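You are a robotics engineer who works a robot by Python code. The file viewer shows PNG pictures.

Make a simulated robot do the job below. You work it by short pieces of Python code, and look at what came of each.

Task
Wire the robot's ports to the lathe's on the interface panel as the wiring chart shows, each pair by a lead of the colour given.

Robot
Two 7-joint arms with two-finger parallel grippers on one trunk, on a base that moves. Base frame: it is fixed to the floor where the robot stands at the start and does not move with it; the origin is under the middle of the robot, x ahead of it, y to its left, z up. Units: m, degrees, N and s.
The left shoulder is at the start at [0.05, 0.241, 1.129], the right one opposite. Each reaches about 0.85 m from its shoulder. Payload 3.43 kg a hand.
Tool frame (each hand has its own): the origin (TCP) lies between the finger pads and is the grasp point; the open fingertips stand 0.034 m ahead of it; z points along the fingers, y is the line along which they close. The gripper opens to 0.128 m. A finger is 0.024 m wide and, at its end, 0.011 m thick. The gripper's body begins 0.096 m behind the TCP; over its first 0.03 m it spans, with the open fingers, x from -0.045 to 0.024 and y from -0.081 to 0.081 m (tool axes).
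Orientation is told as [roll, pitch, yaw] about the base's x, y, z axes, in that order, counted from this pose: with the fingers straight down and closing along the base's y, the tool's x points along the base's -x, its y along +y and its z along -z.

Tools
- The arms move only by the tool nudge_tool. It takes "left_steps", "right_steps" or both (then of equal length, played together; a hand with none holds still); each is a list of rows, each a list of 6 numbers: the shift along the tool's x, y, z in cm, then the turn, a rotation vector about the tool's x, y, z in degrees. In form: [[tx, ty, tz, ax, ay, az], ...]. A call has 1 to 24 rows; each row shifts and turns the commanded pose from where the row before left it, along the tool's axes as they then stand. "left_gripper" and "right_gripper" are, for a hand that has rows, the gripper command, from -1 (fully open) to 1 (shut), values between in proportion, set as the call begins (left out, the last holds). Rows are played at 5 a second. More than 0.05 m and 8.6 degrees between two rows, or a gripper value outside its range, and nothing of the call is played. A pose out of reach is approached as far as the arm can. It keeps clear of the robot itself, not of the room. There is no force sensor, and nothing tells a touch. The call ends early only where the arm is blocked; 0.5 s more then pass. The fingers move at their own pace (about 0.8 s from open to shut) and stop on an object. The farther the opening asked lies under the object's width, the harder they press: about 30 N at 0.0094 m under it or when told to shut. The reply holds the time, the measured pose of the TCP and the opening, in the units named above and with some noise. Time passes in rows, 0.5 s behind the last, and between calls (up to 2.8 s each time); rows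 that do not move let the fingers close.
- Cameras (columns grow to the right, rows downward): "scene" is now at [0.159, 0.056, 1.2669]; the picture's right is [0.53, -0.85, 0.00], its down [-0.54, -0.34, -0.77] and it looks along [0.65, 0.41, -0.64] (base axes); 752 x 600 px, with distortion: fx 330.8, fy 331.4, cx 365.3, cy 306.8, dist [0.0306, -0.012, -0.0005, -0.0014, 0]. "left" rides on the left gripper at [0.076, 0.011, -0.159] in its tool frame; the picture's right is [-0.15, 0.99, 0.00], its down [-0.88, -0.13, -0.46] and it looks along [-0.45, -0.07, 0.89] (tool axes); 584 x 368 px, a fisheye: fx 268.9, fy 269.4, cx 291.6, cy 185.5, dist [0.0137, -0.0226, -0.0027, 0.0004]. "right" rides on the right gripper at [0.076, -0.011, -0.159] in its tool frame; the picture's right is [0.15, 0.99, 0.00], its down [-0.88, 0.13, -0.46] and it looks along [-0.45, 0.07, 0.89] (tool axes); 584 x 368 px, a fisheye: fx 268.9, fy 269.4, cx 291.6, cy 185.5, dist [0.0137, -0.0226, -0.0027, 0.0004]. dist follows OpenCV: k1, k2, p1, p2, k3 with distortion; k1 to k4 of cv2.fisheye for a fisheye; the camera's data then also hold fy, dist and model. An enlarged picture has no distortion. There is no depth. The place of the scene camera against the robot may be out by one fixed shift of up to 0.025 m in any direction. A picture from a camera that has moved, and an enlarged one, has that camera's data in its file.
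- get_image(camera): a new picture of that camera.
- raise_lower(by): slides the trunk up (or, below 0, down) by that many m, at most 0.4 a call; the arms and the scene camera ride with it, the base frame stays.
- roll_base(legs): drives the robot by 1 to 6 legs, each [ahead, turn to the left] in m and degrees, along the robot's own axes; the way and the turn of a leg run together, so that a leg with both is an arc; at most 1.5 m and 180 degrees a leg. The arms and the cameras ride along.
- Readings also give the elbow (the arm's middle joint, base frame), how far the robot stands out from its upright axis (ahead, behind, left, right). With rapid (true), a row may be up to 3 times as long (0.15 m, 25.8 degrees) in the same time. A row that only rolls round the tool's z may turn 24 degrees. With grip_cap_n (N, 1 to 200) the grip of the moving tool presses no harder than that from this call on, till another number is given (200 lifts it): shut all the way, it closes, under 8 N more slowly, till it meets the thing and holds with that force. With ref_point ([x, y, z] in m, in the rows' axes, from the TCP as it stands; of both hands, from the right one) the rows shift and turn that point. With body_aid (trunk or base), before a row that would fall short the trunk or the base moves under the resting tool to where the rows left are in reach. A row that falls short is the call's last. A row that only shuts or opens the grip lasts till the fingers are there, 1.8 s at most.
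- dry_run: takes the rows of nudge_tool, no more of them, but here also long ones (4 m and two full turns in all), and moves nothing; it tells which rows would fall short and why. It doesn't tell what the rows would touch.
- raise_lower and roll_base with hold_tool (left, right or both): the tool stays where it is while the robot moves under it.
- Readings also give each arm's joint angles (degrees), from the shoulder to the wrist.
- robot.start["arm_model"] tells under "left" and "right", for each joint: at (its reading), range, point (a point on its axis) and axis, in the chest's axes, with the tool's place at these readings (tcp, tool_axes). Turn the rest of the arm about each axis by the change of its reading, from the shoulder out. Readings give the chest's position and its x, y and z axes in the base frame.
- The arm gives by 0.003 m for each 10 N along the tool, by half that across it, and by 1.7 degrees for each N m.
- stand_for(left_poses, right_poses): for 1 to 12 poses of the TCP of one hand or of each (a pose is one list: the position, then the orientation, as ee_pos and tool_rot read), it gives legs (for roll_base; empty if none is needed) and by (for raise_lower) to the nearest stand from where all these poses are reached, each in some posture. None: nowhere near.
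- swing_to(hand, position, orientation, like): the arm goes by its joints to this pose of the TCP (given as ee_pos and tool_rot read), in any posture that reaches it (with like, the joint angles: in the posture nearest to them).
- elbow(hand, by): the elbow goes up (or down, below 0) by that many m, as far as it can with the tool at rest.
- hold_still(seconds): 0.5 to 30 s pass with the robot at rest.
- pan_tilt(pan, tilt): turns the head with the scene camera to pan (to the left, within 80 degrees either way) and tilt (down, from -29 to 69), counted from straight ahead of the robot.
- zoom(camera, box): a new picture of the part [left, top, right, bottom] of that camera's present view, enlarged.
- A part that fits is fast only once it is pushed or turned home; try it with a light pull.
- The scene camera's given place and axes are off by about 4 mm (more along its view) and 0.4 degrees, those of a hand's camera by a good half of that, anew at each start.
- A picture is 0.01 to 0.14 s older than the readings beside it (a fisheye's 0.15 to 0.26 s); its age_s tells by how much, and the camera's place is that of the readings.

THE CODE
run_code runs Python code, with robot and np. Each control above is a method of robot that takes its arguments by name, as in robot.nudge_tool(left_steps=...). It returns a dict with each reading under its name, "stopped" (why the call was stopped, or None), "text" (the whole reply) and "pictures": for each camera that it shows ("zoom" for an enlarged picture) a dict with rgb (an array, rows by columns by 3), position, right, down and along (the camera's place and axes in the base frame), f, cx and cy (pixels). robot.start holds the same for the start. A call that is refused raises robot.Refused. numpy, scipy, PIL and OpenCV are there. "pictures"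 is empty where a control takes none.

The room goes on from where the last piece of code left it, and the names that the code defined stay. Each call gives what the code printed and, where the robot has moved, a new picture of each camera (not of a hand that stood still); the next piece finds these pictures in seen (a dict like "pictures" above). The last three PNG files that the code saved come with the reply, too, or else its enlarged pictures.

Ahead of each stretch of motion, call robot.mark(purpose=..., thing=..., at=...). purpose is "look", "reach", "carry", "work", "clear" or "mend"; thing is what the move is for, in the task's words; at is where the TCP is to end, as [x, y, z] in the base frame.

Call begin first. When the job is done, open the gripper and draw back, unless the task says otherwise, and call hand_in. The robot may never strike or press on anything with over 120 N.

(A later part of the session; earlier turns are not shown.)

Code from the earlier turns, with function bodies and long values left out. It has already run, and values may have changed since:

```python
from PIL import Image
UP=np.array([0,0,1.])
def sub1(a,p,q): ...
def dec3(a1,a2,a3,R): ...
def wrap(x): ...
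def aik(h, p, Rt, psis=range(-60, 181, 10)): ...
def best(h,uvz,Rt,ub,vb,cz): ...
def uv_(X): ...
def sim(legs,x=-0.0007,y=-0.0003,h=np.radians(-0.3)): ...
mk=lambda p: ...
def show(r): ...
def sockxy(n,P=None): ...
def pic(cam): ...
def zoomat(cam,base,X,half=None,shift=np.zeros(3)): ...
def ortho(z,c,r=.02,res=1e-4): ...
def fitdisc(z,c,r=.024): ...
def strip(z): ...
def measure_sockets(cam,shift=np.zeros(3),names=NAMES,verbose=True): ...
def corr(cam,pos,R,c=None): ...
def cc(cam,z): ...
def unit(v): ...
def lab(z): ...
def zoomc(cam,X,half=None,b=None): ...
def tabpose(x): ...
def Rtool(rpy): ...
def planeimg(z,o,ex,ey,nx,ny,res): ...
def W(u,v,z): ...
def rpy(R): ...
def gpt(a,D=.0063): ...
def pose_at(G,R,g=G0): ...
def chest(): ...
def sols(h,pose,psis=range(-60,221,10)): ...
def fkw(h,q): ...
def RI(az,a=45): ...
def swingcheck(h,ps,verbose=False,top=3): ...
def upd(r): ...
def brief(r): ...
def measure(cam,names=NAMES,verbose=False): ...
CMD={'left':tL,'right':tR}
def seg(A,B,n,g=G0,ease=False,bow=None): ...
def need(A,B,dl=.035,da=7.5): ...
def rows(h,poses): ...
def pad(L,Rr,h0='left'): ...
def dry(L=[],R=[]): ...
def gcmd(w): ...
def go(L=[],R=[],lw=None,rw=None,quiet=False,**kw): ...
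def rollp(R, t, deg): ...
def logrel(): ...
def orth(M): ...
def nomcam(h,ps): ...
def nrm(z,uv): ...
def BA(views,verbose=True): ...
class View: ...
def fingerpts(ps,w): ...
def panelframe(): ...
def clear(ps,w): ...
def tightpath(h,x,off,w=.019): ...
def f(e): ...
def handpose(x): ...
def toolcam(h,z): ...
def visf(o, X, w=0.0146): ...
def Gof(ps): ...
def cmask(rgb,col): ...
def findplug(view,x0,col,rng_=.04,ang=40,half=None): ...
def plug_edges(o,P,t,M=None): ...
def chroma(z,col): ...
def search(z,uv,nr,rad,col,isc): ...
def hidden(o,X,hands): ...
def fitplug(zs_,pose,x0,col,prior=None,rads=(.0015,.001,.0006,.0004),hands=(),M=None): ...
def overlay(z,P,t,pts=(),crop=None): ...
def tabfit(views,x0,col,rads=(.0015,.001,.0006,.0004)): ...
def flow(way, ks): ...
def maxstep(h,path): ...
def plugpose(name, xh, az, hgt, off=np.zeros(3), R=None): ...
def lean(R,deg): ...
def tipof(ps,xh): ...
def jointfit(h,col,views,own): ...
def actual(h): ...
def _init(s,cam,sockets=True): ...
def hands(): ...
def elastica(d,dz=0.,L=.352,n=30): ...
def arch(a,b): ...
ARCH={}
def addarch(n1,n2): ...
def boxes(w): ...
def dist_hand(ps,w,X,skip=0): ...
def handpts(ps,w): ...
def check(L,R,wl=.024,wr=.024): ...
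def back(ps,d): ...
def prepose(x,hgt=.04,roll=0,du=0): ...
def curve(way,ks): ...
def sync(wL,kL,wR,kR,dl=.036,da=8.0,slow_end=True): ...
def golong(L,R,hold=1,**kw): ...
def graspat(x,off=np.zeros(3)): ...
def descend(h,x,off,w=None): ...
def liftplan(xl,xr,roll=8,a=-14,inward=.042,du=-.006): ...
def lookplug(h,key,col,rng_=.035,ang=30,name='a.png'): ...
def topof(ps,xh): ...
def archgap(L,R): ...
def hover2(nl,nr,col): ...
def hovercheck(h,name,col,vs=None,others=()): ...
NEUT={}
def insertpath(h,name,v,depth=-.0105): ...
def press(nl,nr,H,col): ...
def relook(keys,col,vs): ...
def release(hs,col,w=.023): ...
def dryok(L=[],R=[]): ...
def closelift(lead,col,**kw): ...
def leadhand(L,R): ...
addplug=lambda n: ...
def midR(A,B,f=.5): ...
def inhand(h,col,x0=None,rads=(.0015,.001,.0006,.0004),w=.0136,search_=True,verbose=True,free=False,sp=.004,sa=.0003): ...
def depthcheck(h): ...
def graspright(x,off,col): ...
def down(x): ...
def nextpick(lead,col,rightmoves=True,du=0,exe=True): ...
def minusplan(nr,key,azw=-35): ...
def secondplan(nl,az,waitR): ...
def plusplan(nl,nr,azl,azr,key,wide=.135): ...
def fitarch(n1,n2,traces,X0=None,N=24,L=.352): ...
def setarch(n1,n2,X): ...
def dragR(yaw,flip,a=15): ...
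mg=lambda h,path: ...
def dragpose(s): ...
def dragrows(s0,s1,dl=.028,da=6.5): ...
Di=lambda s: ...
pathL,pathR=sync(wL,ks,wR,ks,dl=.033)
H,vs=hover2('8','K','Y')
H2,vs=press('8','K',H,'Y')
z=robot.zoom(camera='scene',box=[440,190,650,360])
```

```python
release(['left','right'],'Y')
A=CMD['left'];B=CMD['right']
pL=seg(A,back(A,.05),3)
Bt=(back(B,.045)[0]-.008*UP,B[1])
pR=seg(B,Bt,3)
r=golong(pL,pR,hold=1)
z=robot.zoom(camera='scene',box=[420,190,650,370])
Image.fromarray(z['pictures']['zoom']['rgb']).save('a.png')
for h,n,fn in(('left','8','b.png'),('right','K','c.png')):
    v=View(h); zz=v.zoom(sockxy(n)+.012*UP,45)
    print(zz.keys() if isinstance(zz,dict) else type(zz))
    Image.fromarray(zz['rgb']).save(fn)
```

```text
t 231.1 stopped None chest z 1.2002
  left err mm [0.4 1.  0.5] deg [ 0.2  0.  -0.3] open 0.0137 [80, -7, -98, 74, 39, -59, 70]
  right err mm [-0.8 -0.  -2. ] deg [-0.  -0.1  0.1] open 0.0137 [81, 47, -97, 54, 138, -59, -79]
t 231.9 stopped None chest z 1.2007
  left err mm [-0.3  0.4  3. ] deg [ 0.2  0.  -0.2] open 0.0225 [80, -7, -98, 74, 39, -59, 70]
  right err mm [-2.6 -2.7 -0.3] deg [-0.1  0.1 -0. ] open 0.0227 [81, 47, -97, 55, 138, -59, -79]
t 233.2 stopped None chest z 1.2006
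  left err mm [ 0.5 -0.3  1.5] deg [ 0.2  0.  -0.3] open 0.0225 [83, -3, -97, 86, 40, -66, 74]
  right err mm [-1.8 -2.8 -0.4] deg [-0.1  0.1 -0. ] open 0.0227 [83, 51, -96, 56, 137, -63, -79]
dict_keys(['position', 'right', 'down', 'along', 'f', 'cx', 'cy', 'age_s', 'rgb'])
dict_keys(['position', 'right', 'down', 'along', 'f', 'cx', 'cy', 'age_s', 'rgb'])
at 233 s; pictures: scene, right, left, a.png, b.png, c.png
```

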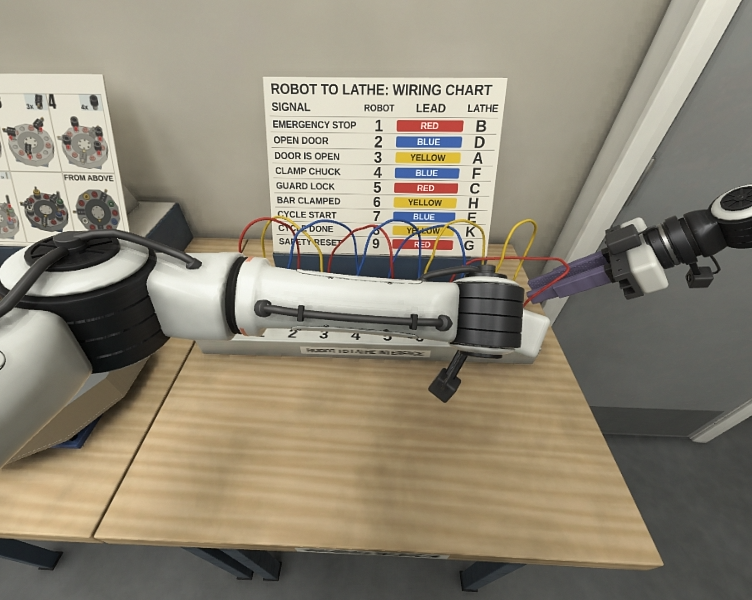

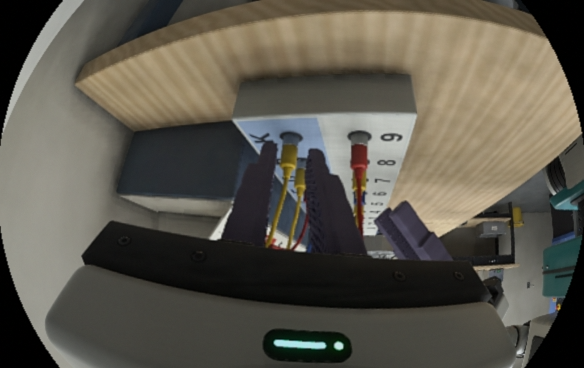

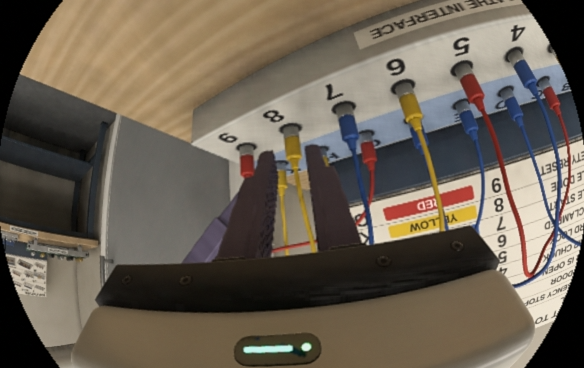

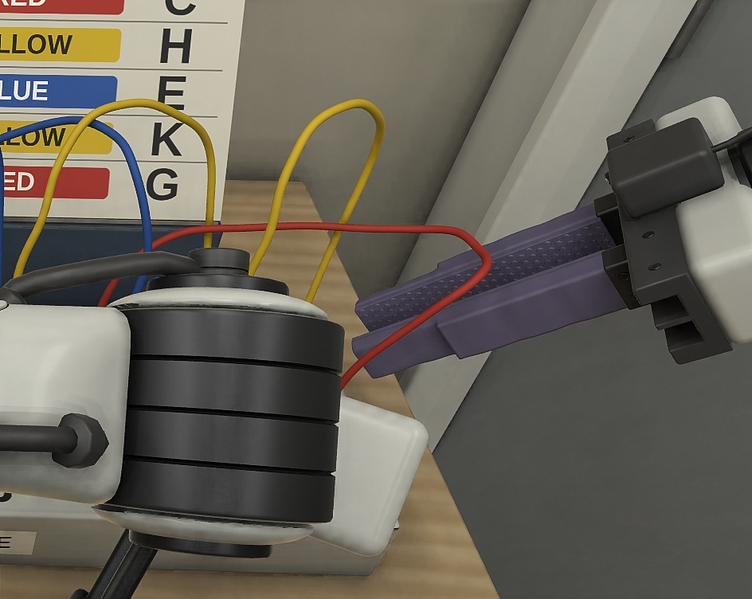

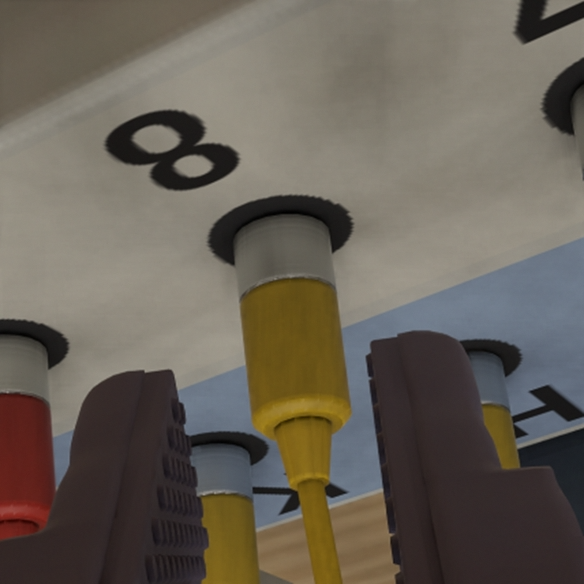

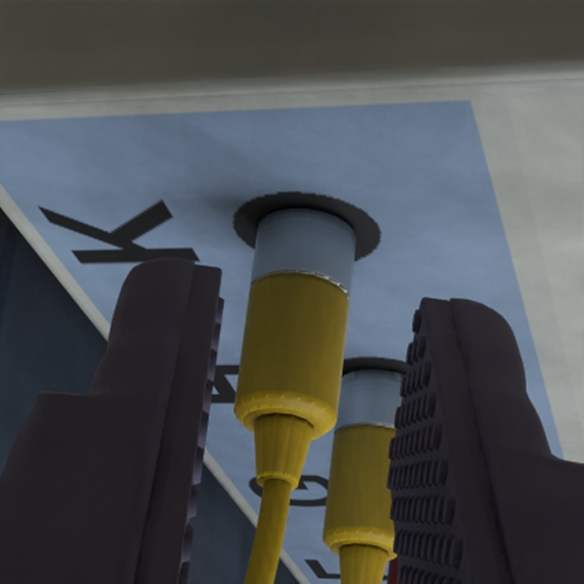

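```python
addarch('8','K')
print(list(ARCH.keys()))
for h in CMD: print(h,np.round(uv_(CMD[h][0]),3),np.round(uv_(Gof(CMD[h])),3))
A=CMD['left'];B=CMD['right']
wR=[B,pose_at(W(.83,-.115,.935),RI(68)),pose_at(W(.81,-.175,.955),RI(62)),pose_at(W(.72,-.20,.975),RI(52)),pose_at(W(.62,-.18,.99),RI(40))]
wL=[A,back(A,.045),pose_at(W(.66,.12,1.0),RI(-24)),pose_at(W(.60,.25,1.0),RI(-20)),pose_at(W(.56,.40,1.0),RI(-15))]
pL,pR=sync(wL,[0,1,2,3,4],wR,[0,1,2,3,4])
print(len(pL))
check(pL,pR,.024,.024)
check(pL,pR,.128,.128)
print(dryok(pL,pR))
print([np.round(uv_(p[0]),3).tolist() for p in pL])
print([np.round(uv_(p[0]),3).tolist() for p in pR])
print(mg('left',pL)); print(mg('right',pR))
```

```text
['1B', '3A', '5C', '2D', '7E', '4F', '9G', '6H', '8K']
left [0.723 0.054 0.957] [0.747 0.042 0.942]
right [ 0.822 -0.082  0.949] [ 0.831 -0.058  0.933]
15
arch L [30, 39, 58, 84, 101, 121, 135, 151, 162, 174, 184, 192, 197, 198, 200]
arch R [32, 49, 67, 77, 86, 96, 109, 122, 134, 143, 154, 165, 175, 185, 192]
hands [118, 155, 200, 245, 288, 325, 357, 387, 414, 438, 456, 472, 487, 498, 508]
table/panel [97.4 52.5] [77.  32.1] steps (np.float64(3.4), np.float64(1.0)) (np.float64(2.9), np.float64(2.5))
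arch L [17, 29, 37, 60, 81, 100, 116, 132, 144, 158, 167, 171, 177, 184, 191]
arch R [21, 44, 67, 76, 83, 94, 109, 126, 140, 152, 163, 171, 180, 187, 194]
hands [59, 92, 134, 175, 215, 249, 278, 305, 331, 354, 376, 398, 417, 433, 445]
table/panel [97.3 52.4] [76.9 32. ] steps (np.float64(3.4), np.float64(1.0)) (np.float64(2.9), np.float64(2.5))
left hand would fall short: row 10, 11, 12, 13, 14, 15 (row 10: joint 4 at its end (1 is at the shoulder); short by 0.024 m and 1.0 degrees; the last pose is in reach with the trunk moved by -0.2 m; with body_aid the robot looks for a place from which the rows are in reach)
False
[[0.716, 0.057, 0.97], [0.701, 0.064, 0.984], [0.68, 0.079, 0.999], [0.659, 0.102, 1.01], [0.638, 0.128, 1.015], [0.62, 0.157, 1.016], [0.605, 0.187, 1.016], [0.591, 0.218, 1.016], [0.579, 0.25, 1.016], [0.567, 0.282, 1.016], [0.558, 0.313, 1.016], [0.549, 0.343, 1.016], [0.543, 0.369, 1.016], [0.538, 0.39, 1.016], [0.535, 0.407, 1.016]]
[[0.823, -0.103, 0.949], [0.822, -0.13, 0.95], [0.816, -0.158, 0.954], [0.808, -0.179, 0.962], [0.799, -0.197, 0.97], [0.783, -0.209, 0.976], [0.76, -0.217, 0.981], [0.735, -0.221, 0.985], [0.71, -0.222, 0.989], [0.688, -0.218, 0.993], [0.666, -0.213, 0.997], [0.645, -0.209, 1.0], [0.627, -0.204, 1.002], [0.612, -0.2, 1.004], [0.6, -0.197, 1.006]]
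[21, 22, 25, 28, 27, 20, 13, 7, 1, None, None, None, None, None, None]
[43, 41, 39, 39, 40, 41, 43, 45, 47, 49, 44, 39, 33, 29, 26]
at 233 s; pictures: scene
```

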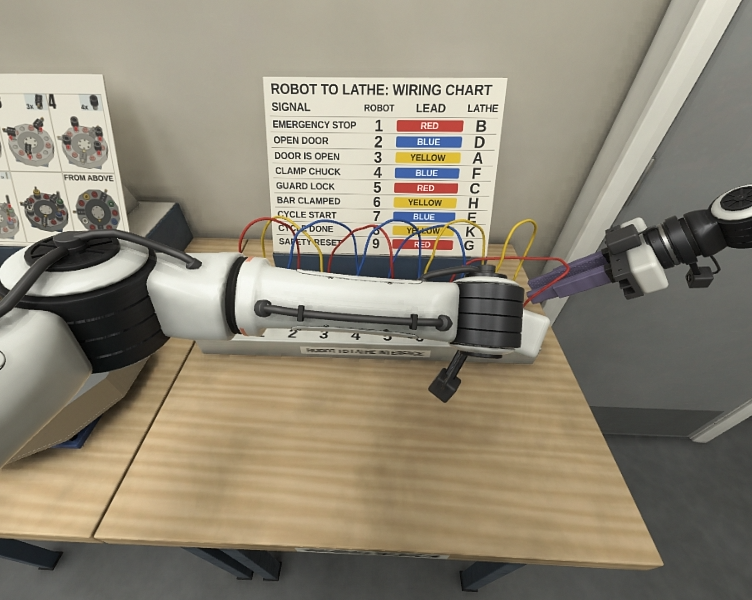

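```python
for nm,wl_ in {
 'a':[A,back(A,.04),pose_at(W(.67,.11,.98),RI(-24,50)),pose_at(W(.63,.20,.97),RI(-22,58)),pose_at(W(.60,.32,.955),RI(-18,68))],
 'b':[A,back(A,.04),pose_at(W(.67,.10,.975),RI(-24,50)),pose_at(W(.625,.15,.955),RI(-22,58)),pose_at(W(.58,.20,.93),RI(-20,68))],
 'c':[A,back(A,.04),pose_at(W(.67,.12,.98),RI(-24,52)),pose_at(W(.63,.25,.97),RI(-20,65)),pose_at(W(.60,.40,.96),RI(-12,78))],
}.items():
    pL,pR=sync(wl_,[0,1,2,3,4],wR,[0,1,2,3,4])
    print(nm,len(pL),mg('left',pL),dryok(pL,pR))
    check(pL,pR,.128,.128)
    globals()['plan_'+nm]=(pL,pR)
vs=View('scene'); print([a for a in dir(vs) if not a.startswith('_')])
```

```text
a 12 [21, 22, 25, 28, 30, 26, 21, 18, 15, 12, 11, 10] True
arch L [18, 28, 37, 63, 82, 100, 108, 123, 132, 141, 146, 151]
arch R [21, 46, 69, 79, 92, 114, 135, 152, 166, 176, 186, 194]
hands [59, 92, 134, 180, 221, 249, 272, 294, 316, 337, 353, 364]
table/panel [98.5 53.5] [77. 32.] steps (np.float64(3.5), np.float64(3.0)) (np.float64(3.5), np.float64(3.5))
b 12 [21, 22, 24, 27, 29, 30, 28, 25, 23, 22, 21, 20] True
arch L [17, 28, 34, 58, 84, 97, 111, 128, 140, 152, 161, 169]
arch R [20, 43, 67, 78, 92, 112, 132, 150, 165, 175, 185, 194]
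hands [58, 89, 126, 169, 207, 222, 232, 238, 243, 248, 248, 249]
table/panel [78.9 53.7] [76.9 32. ] steps (np.float64(3.2), np.float64(3.3)) (np.float64(3.3), np.float64(3.6))
c 14 [21, 22, 25, 28, 32, 28, 24, 21, 19, 17, 16, 16, 16, 16] True
arch L [17, 28, 35, 60, 76, 93, 101, 112, 124, 132, 139, 144, 153, 161]
arch R [21, 45, 68, 78, 87, 101, 119, 135, 149, 162, 170, 179, 187, 194]
hands [58, 91, 132, 177, 219, 254, 286, 315, 341, 367, 390, 410, 427, 440]
table/panel [98.2 53.3] [77. 32.] steps (np.float64(3.5), np.float64(3.6)) (np.float64(3.1), np.float64(2.7))
['R', 'b', 'cam', 'e', 'fix', 'locate', 'nom', 'obs', 'p', 'rec', 'setpose', 'sig', 'tool', 'zoom']
at 233 s; pictures: scene
```

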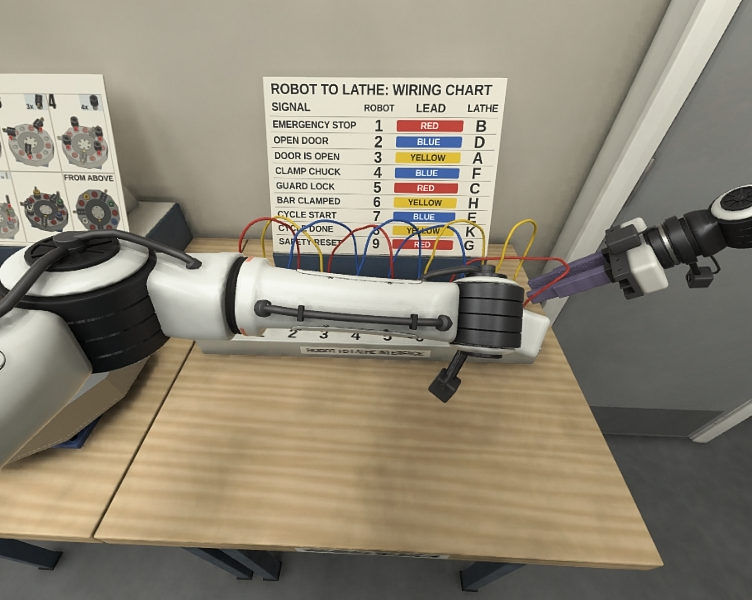

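```python
wl_=[A,back(A,.04),pose_at(W(.67,.12,.98),RI(-24,52)),pose_at(W(.63,.26,.97),RI(-20,65)),pose_at(W(.59,.43,.95),RI(-12,78))]
pL,pR=sync(wl_,[0,1,2,3,4],wR,[0,1,2,3,4])
print(len(pL),mg('left',pL));check(pL,pR,.128,.128)
assert dryok(pL,pR)
robot.mark(purpose='clear',thing='interface panel and leads',at=pR[-1][0].tolist())
r=go(pL[:4],pR[:4])
if not r['stopped']:
    r=go(pL[4:],pR[4:],lw=.128,rw=.128)
z=robot.zoom(camera='scene',box=[190,190,590,390])
Image.fromarray(z['pictures']['zoom']['rgb']).save('a.png')
```

```text
15 [21, 22, 25, 28, 32, 28, 24, 21, 19, 16, 15, 14, 13, 13, 13]
arch L [17, 28, 34, 59, 75, 92, 99, 109, 121, 129, 137, 145, 158, 170, 173]
arch R [21, 45, 68, 77, 86, 100, 116, 132, 144, 156, 166, 173, 181, 188, 194]
hands [58, 90, 131, 176, 218, 253, 285, 315, 343, 370, 396, 419, 440, 457, 470]
table/panel [98.1 53.2] [77. 32.] steps (np.float64(3.5), np.float64(3.5)) (np.float64(3.1), np.float64(2.6))
t 234.6 stopped None chest z 1.1996
  left err mm [0.9 0.5 2.7] deg [-0.2  0.2 -0.2] open 0.0225 [88, 6, -92, 106, 48, -77, 78]
  right err mm [ 0.8 -2.7 -0.9] deg [0.3 0.  0.1] open 0.0227 [84, 58, -95, 48, 140, -70, -84]
t 237.3 stopped None chest z 1.1877
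  left err mm [-0.  -1.1  1.4] deg [ 0.1 -0.1  0. ] open 0.1281 [94, 60, -90, 130, 84, -85, 56]
  right err mm [ 0.2 -1.2  0.2] deg [-0.   0.1  0.1] open 0.1278 [84, 110, -89, 118, 119, -48, -43]
at 237 s; pictures: scene, right, left, a.png
```

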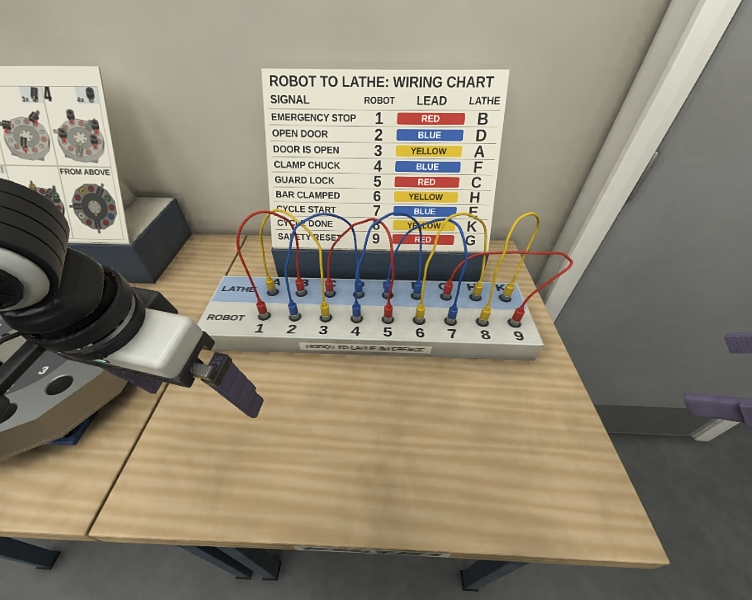

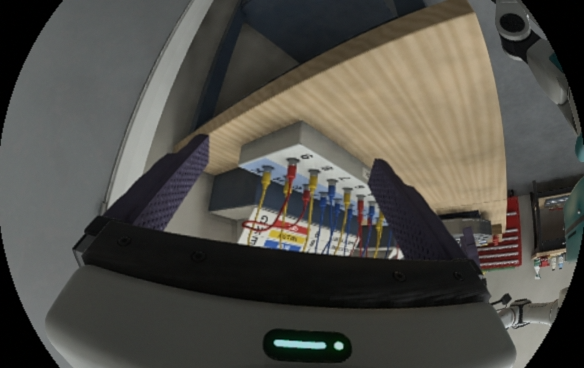

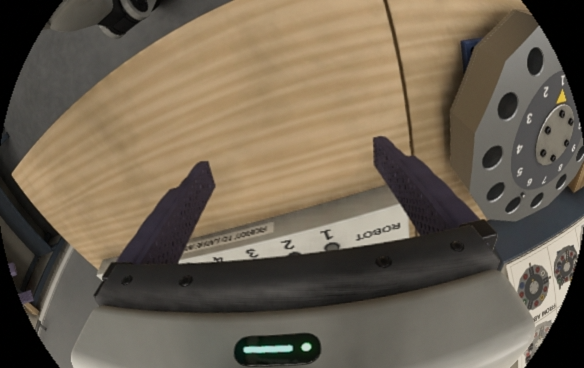

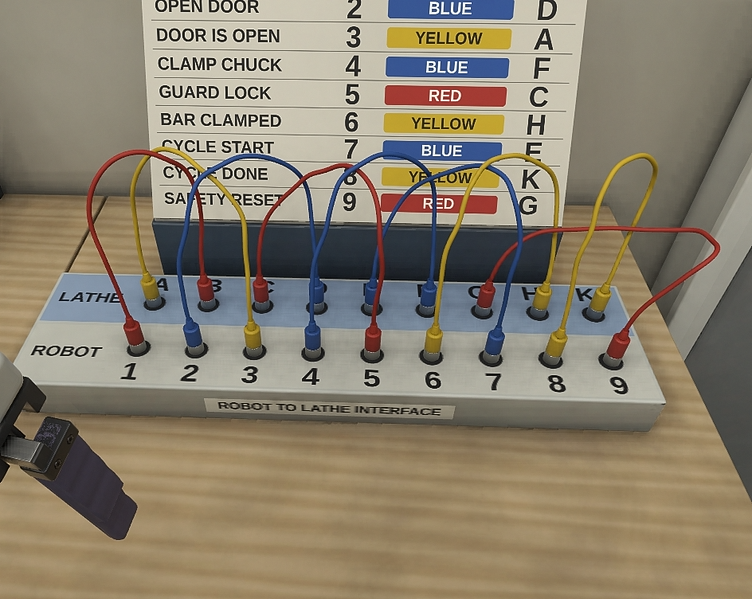

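```python
for fn,box in (('a.png',[230,200,400,336]),('b.png',[340,200,510,336]),('c.png',[420,200,590,336])):
    z=robot.zoom(camera='scene',box=box)
    Image.fromarray(z['pictures']['zoom']['rgb']).save(fn)
```

```text
at 237 s; pictures: a.png, b.png, c.png
```

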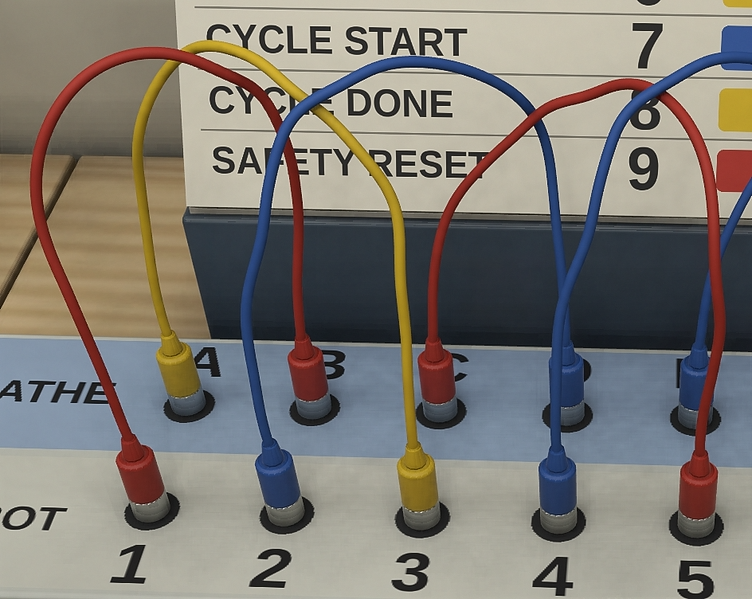

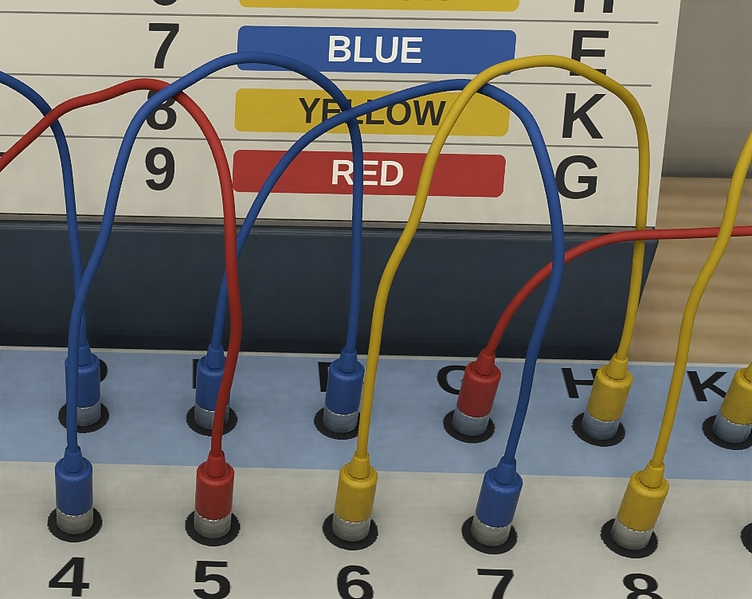

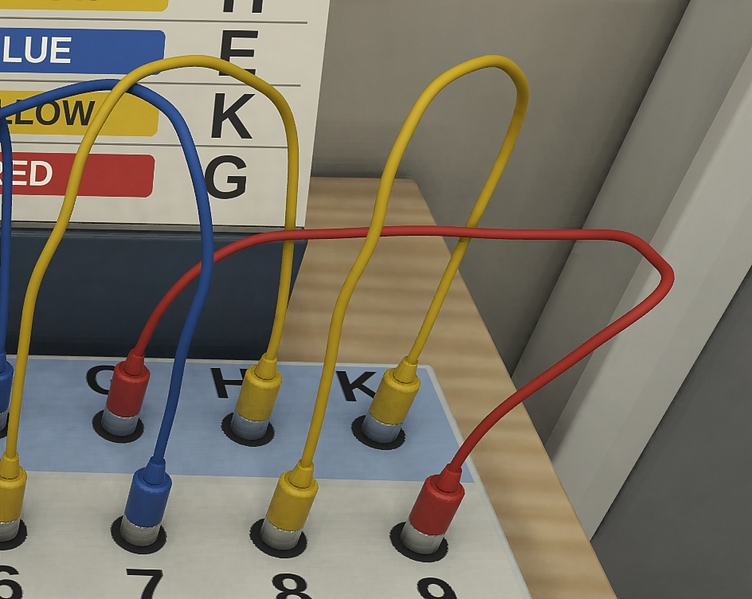

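Request:
hand_in()

```text
Handed in.
```

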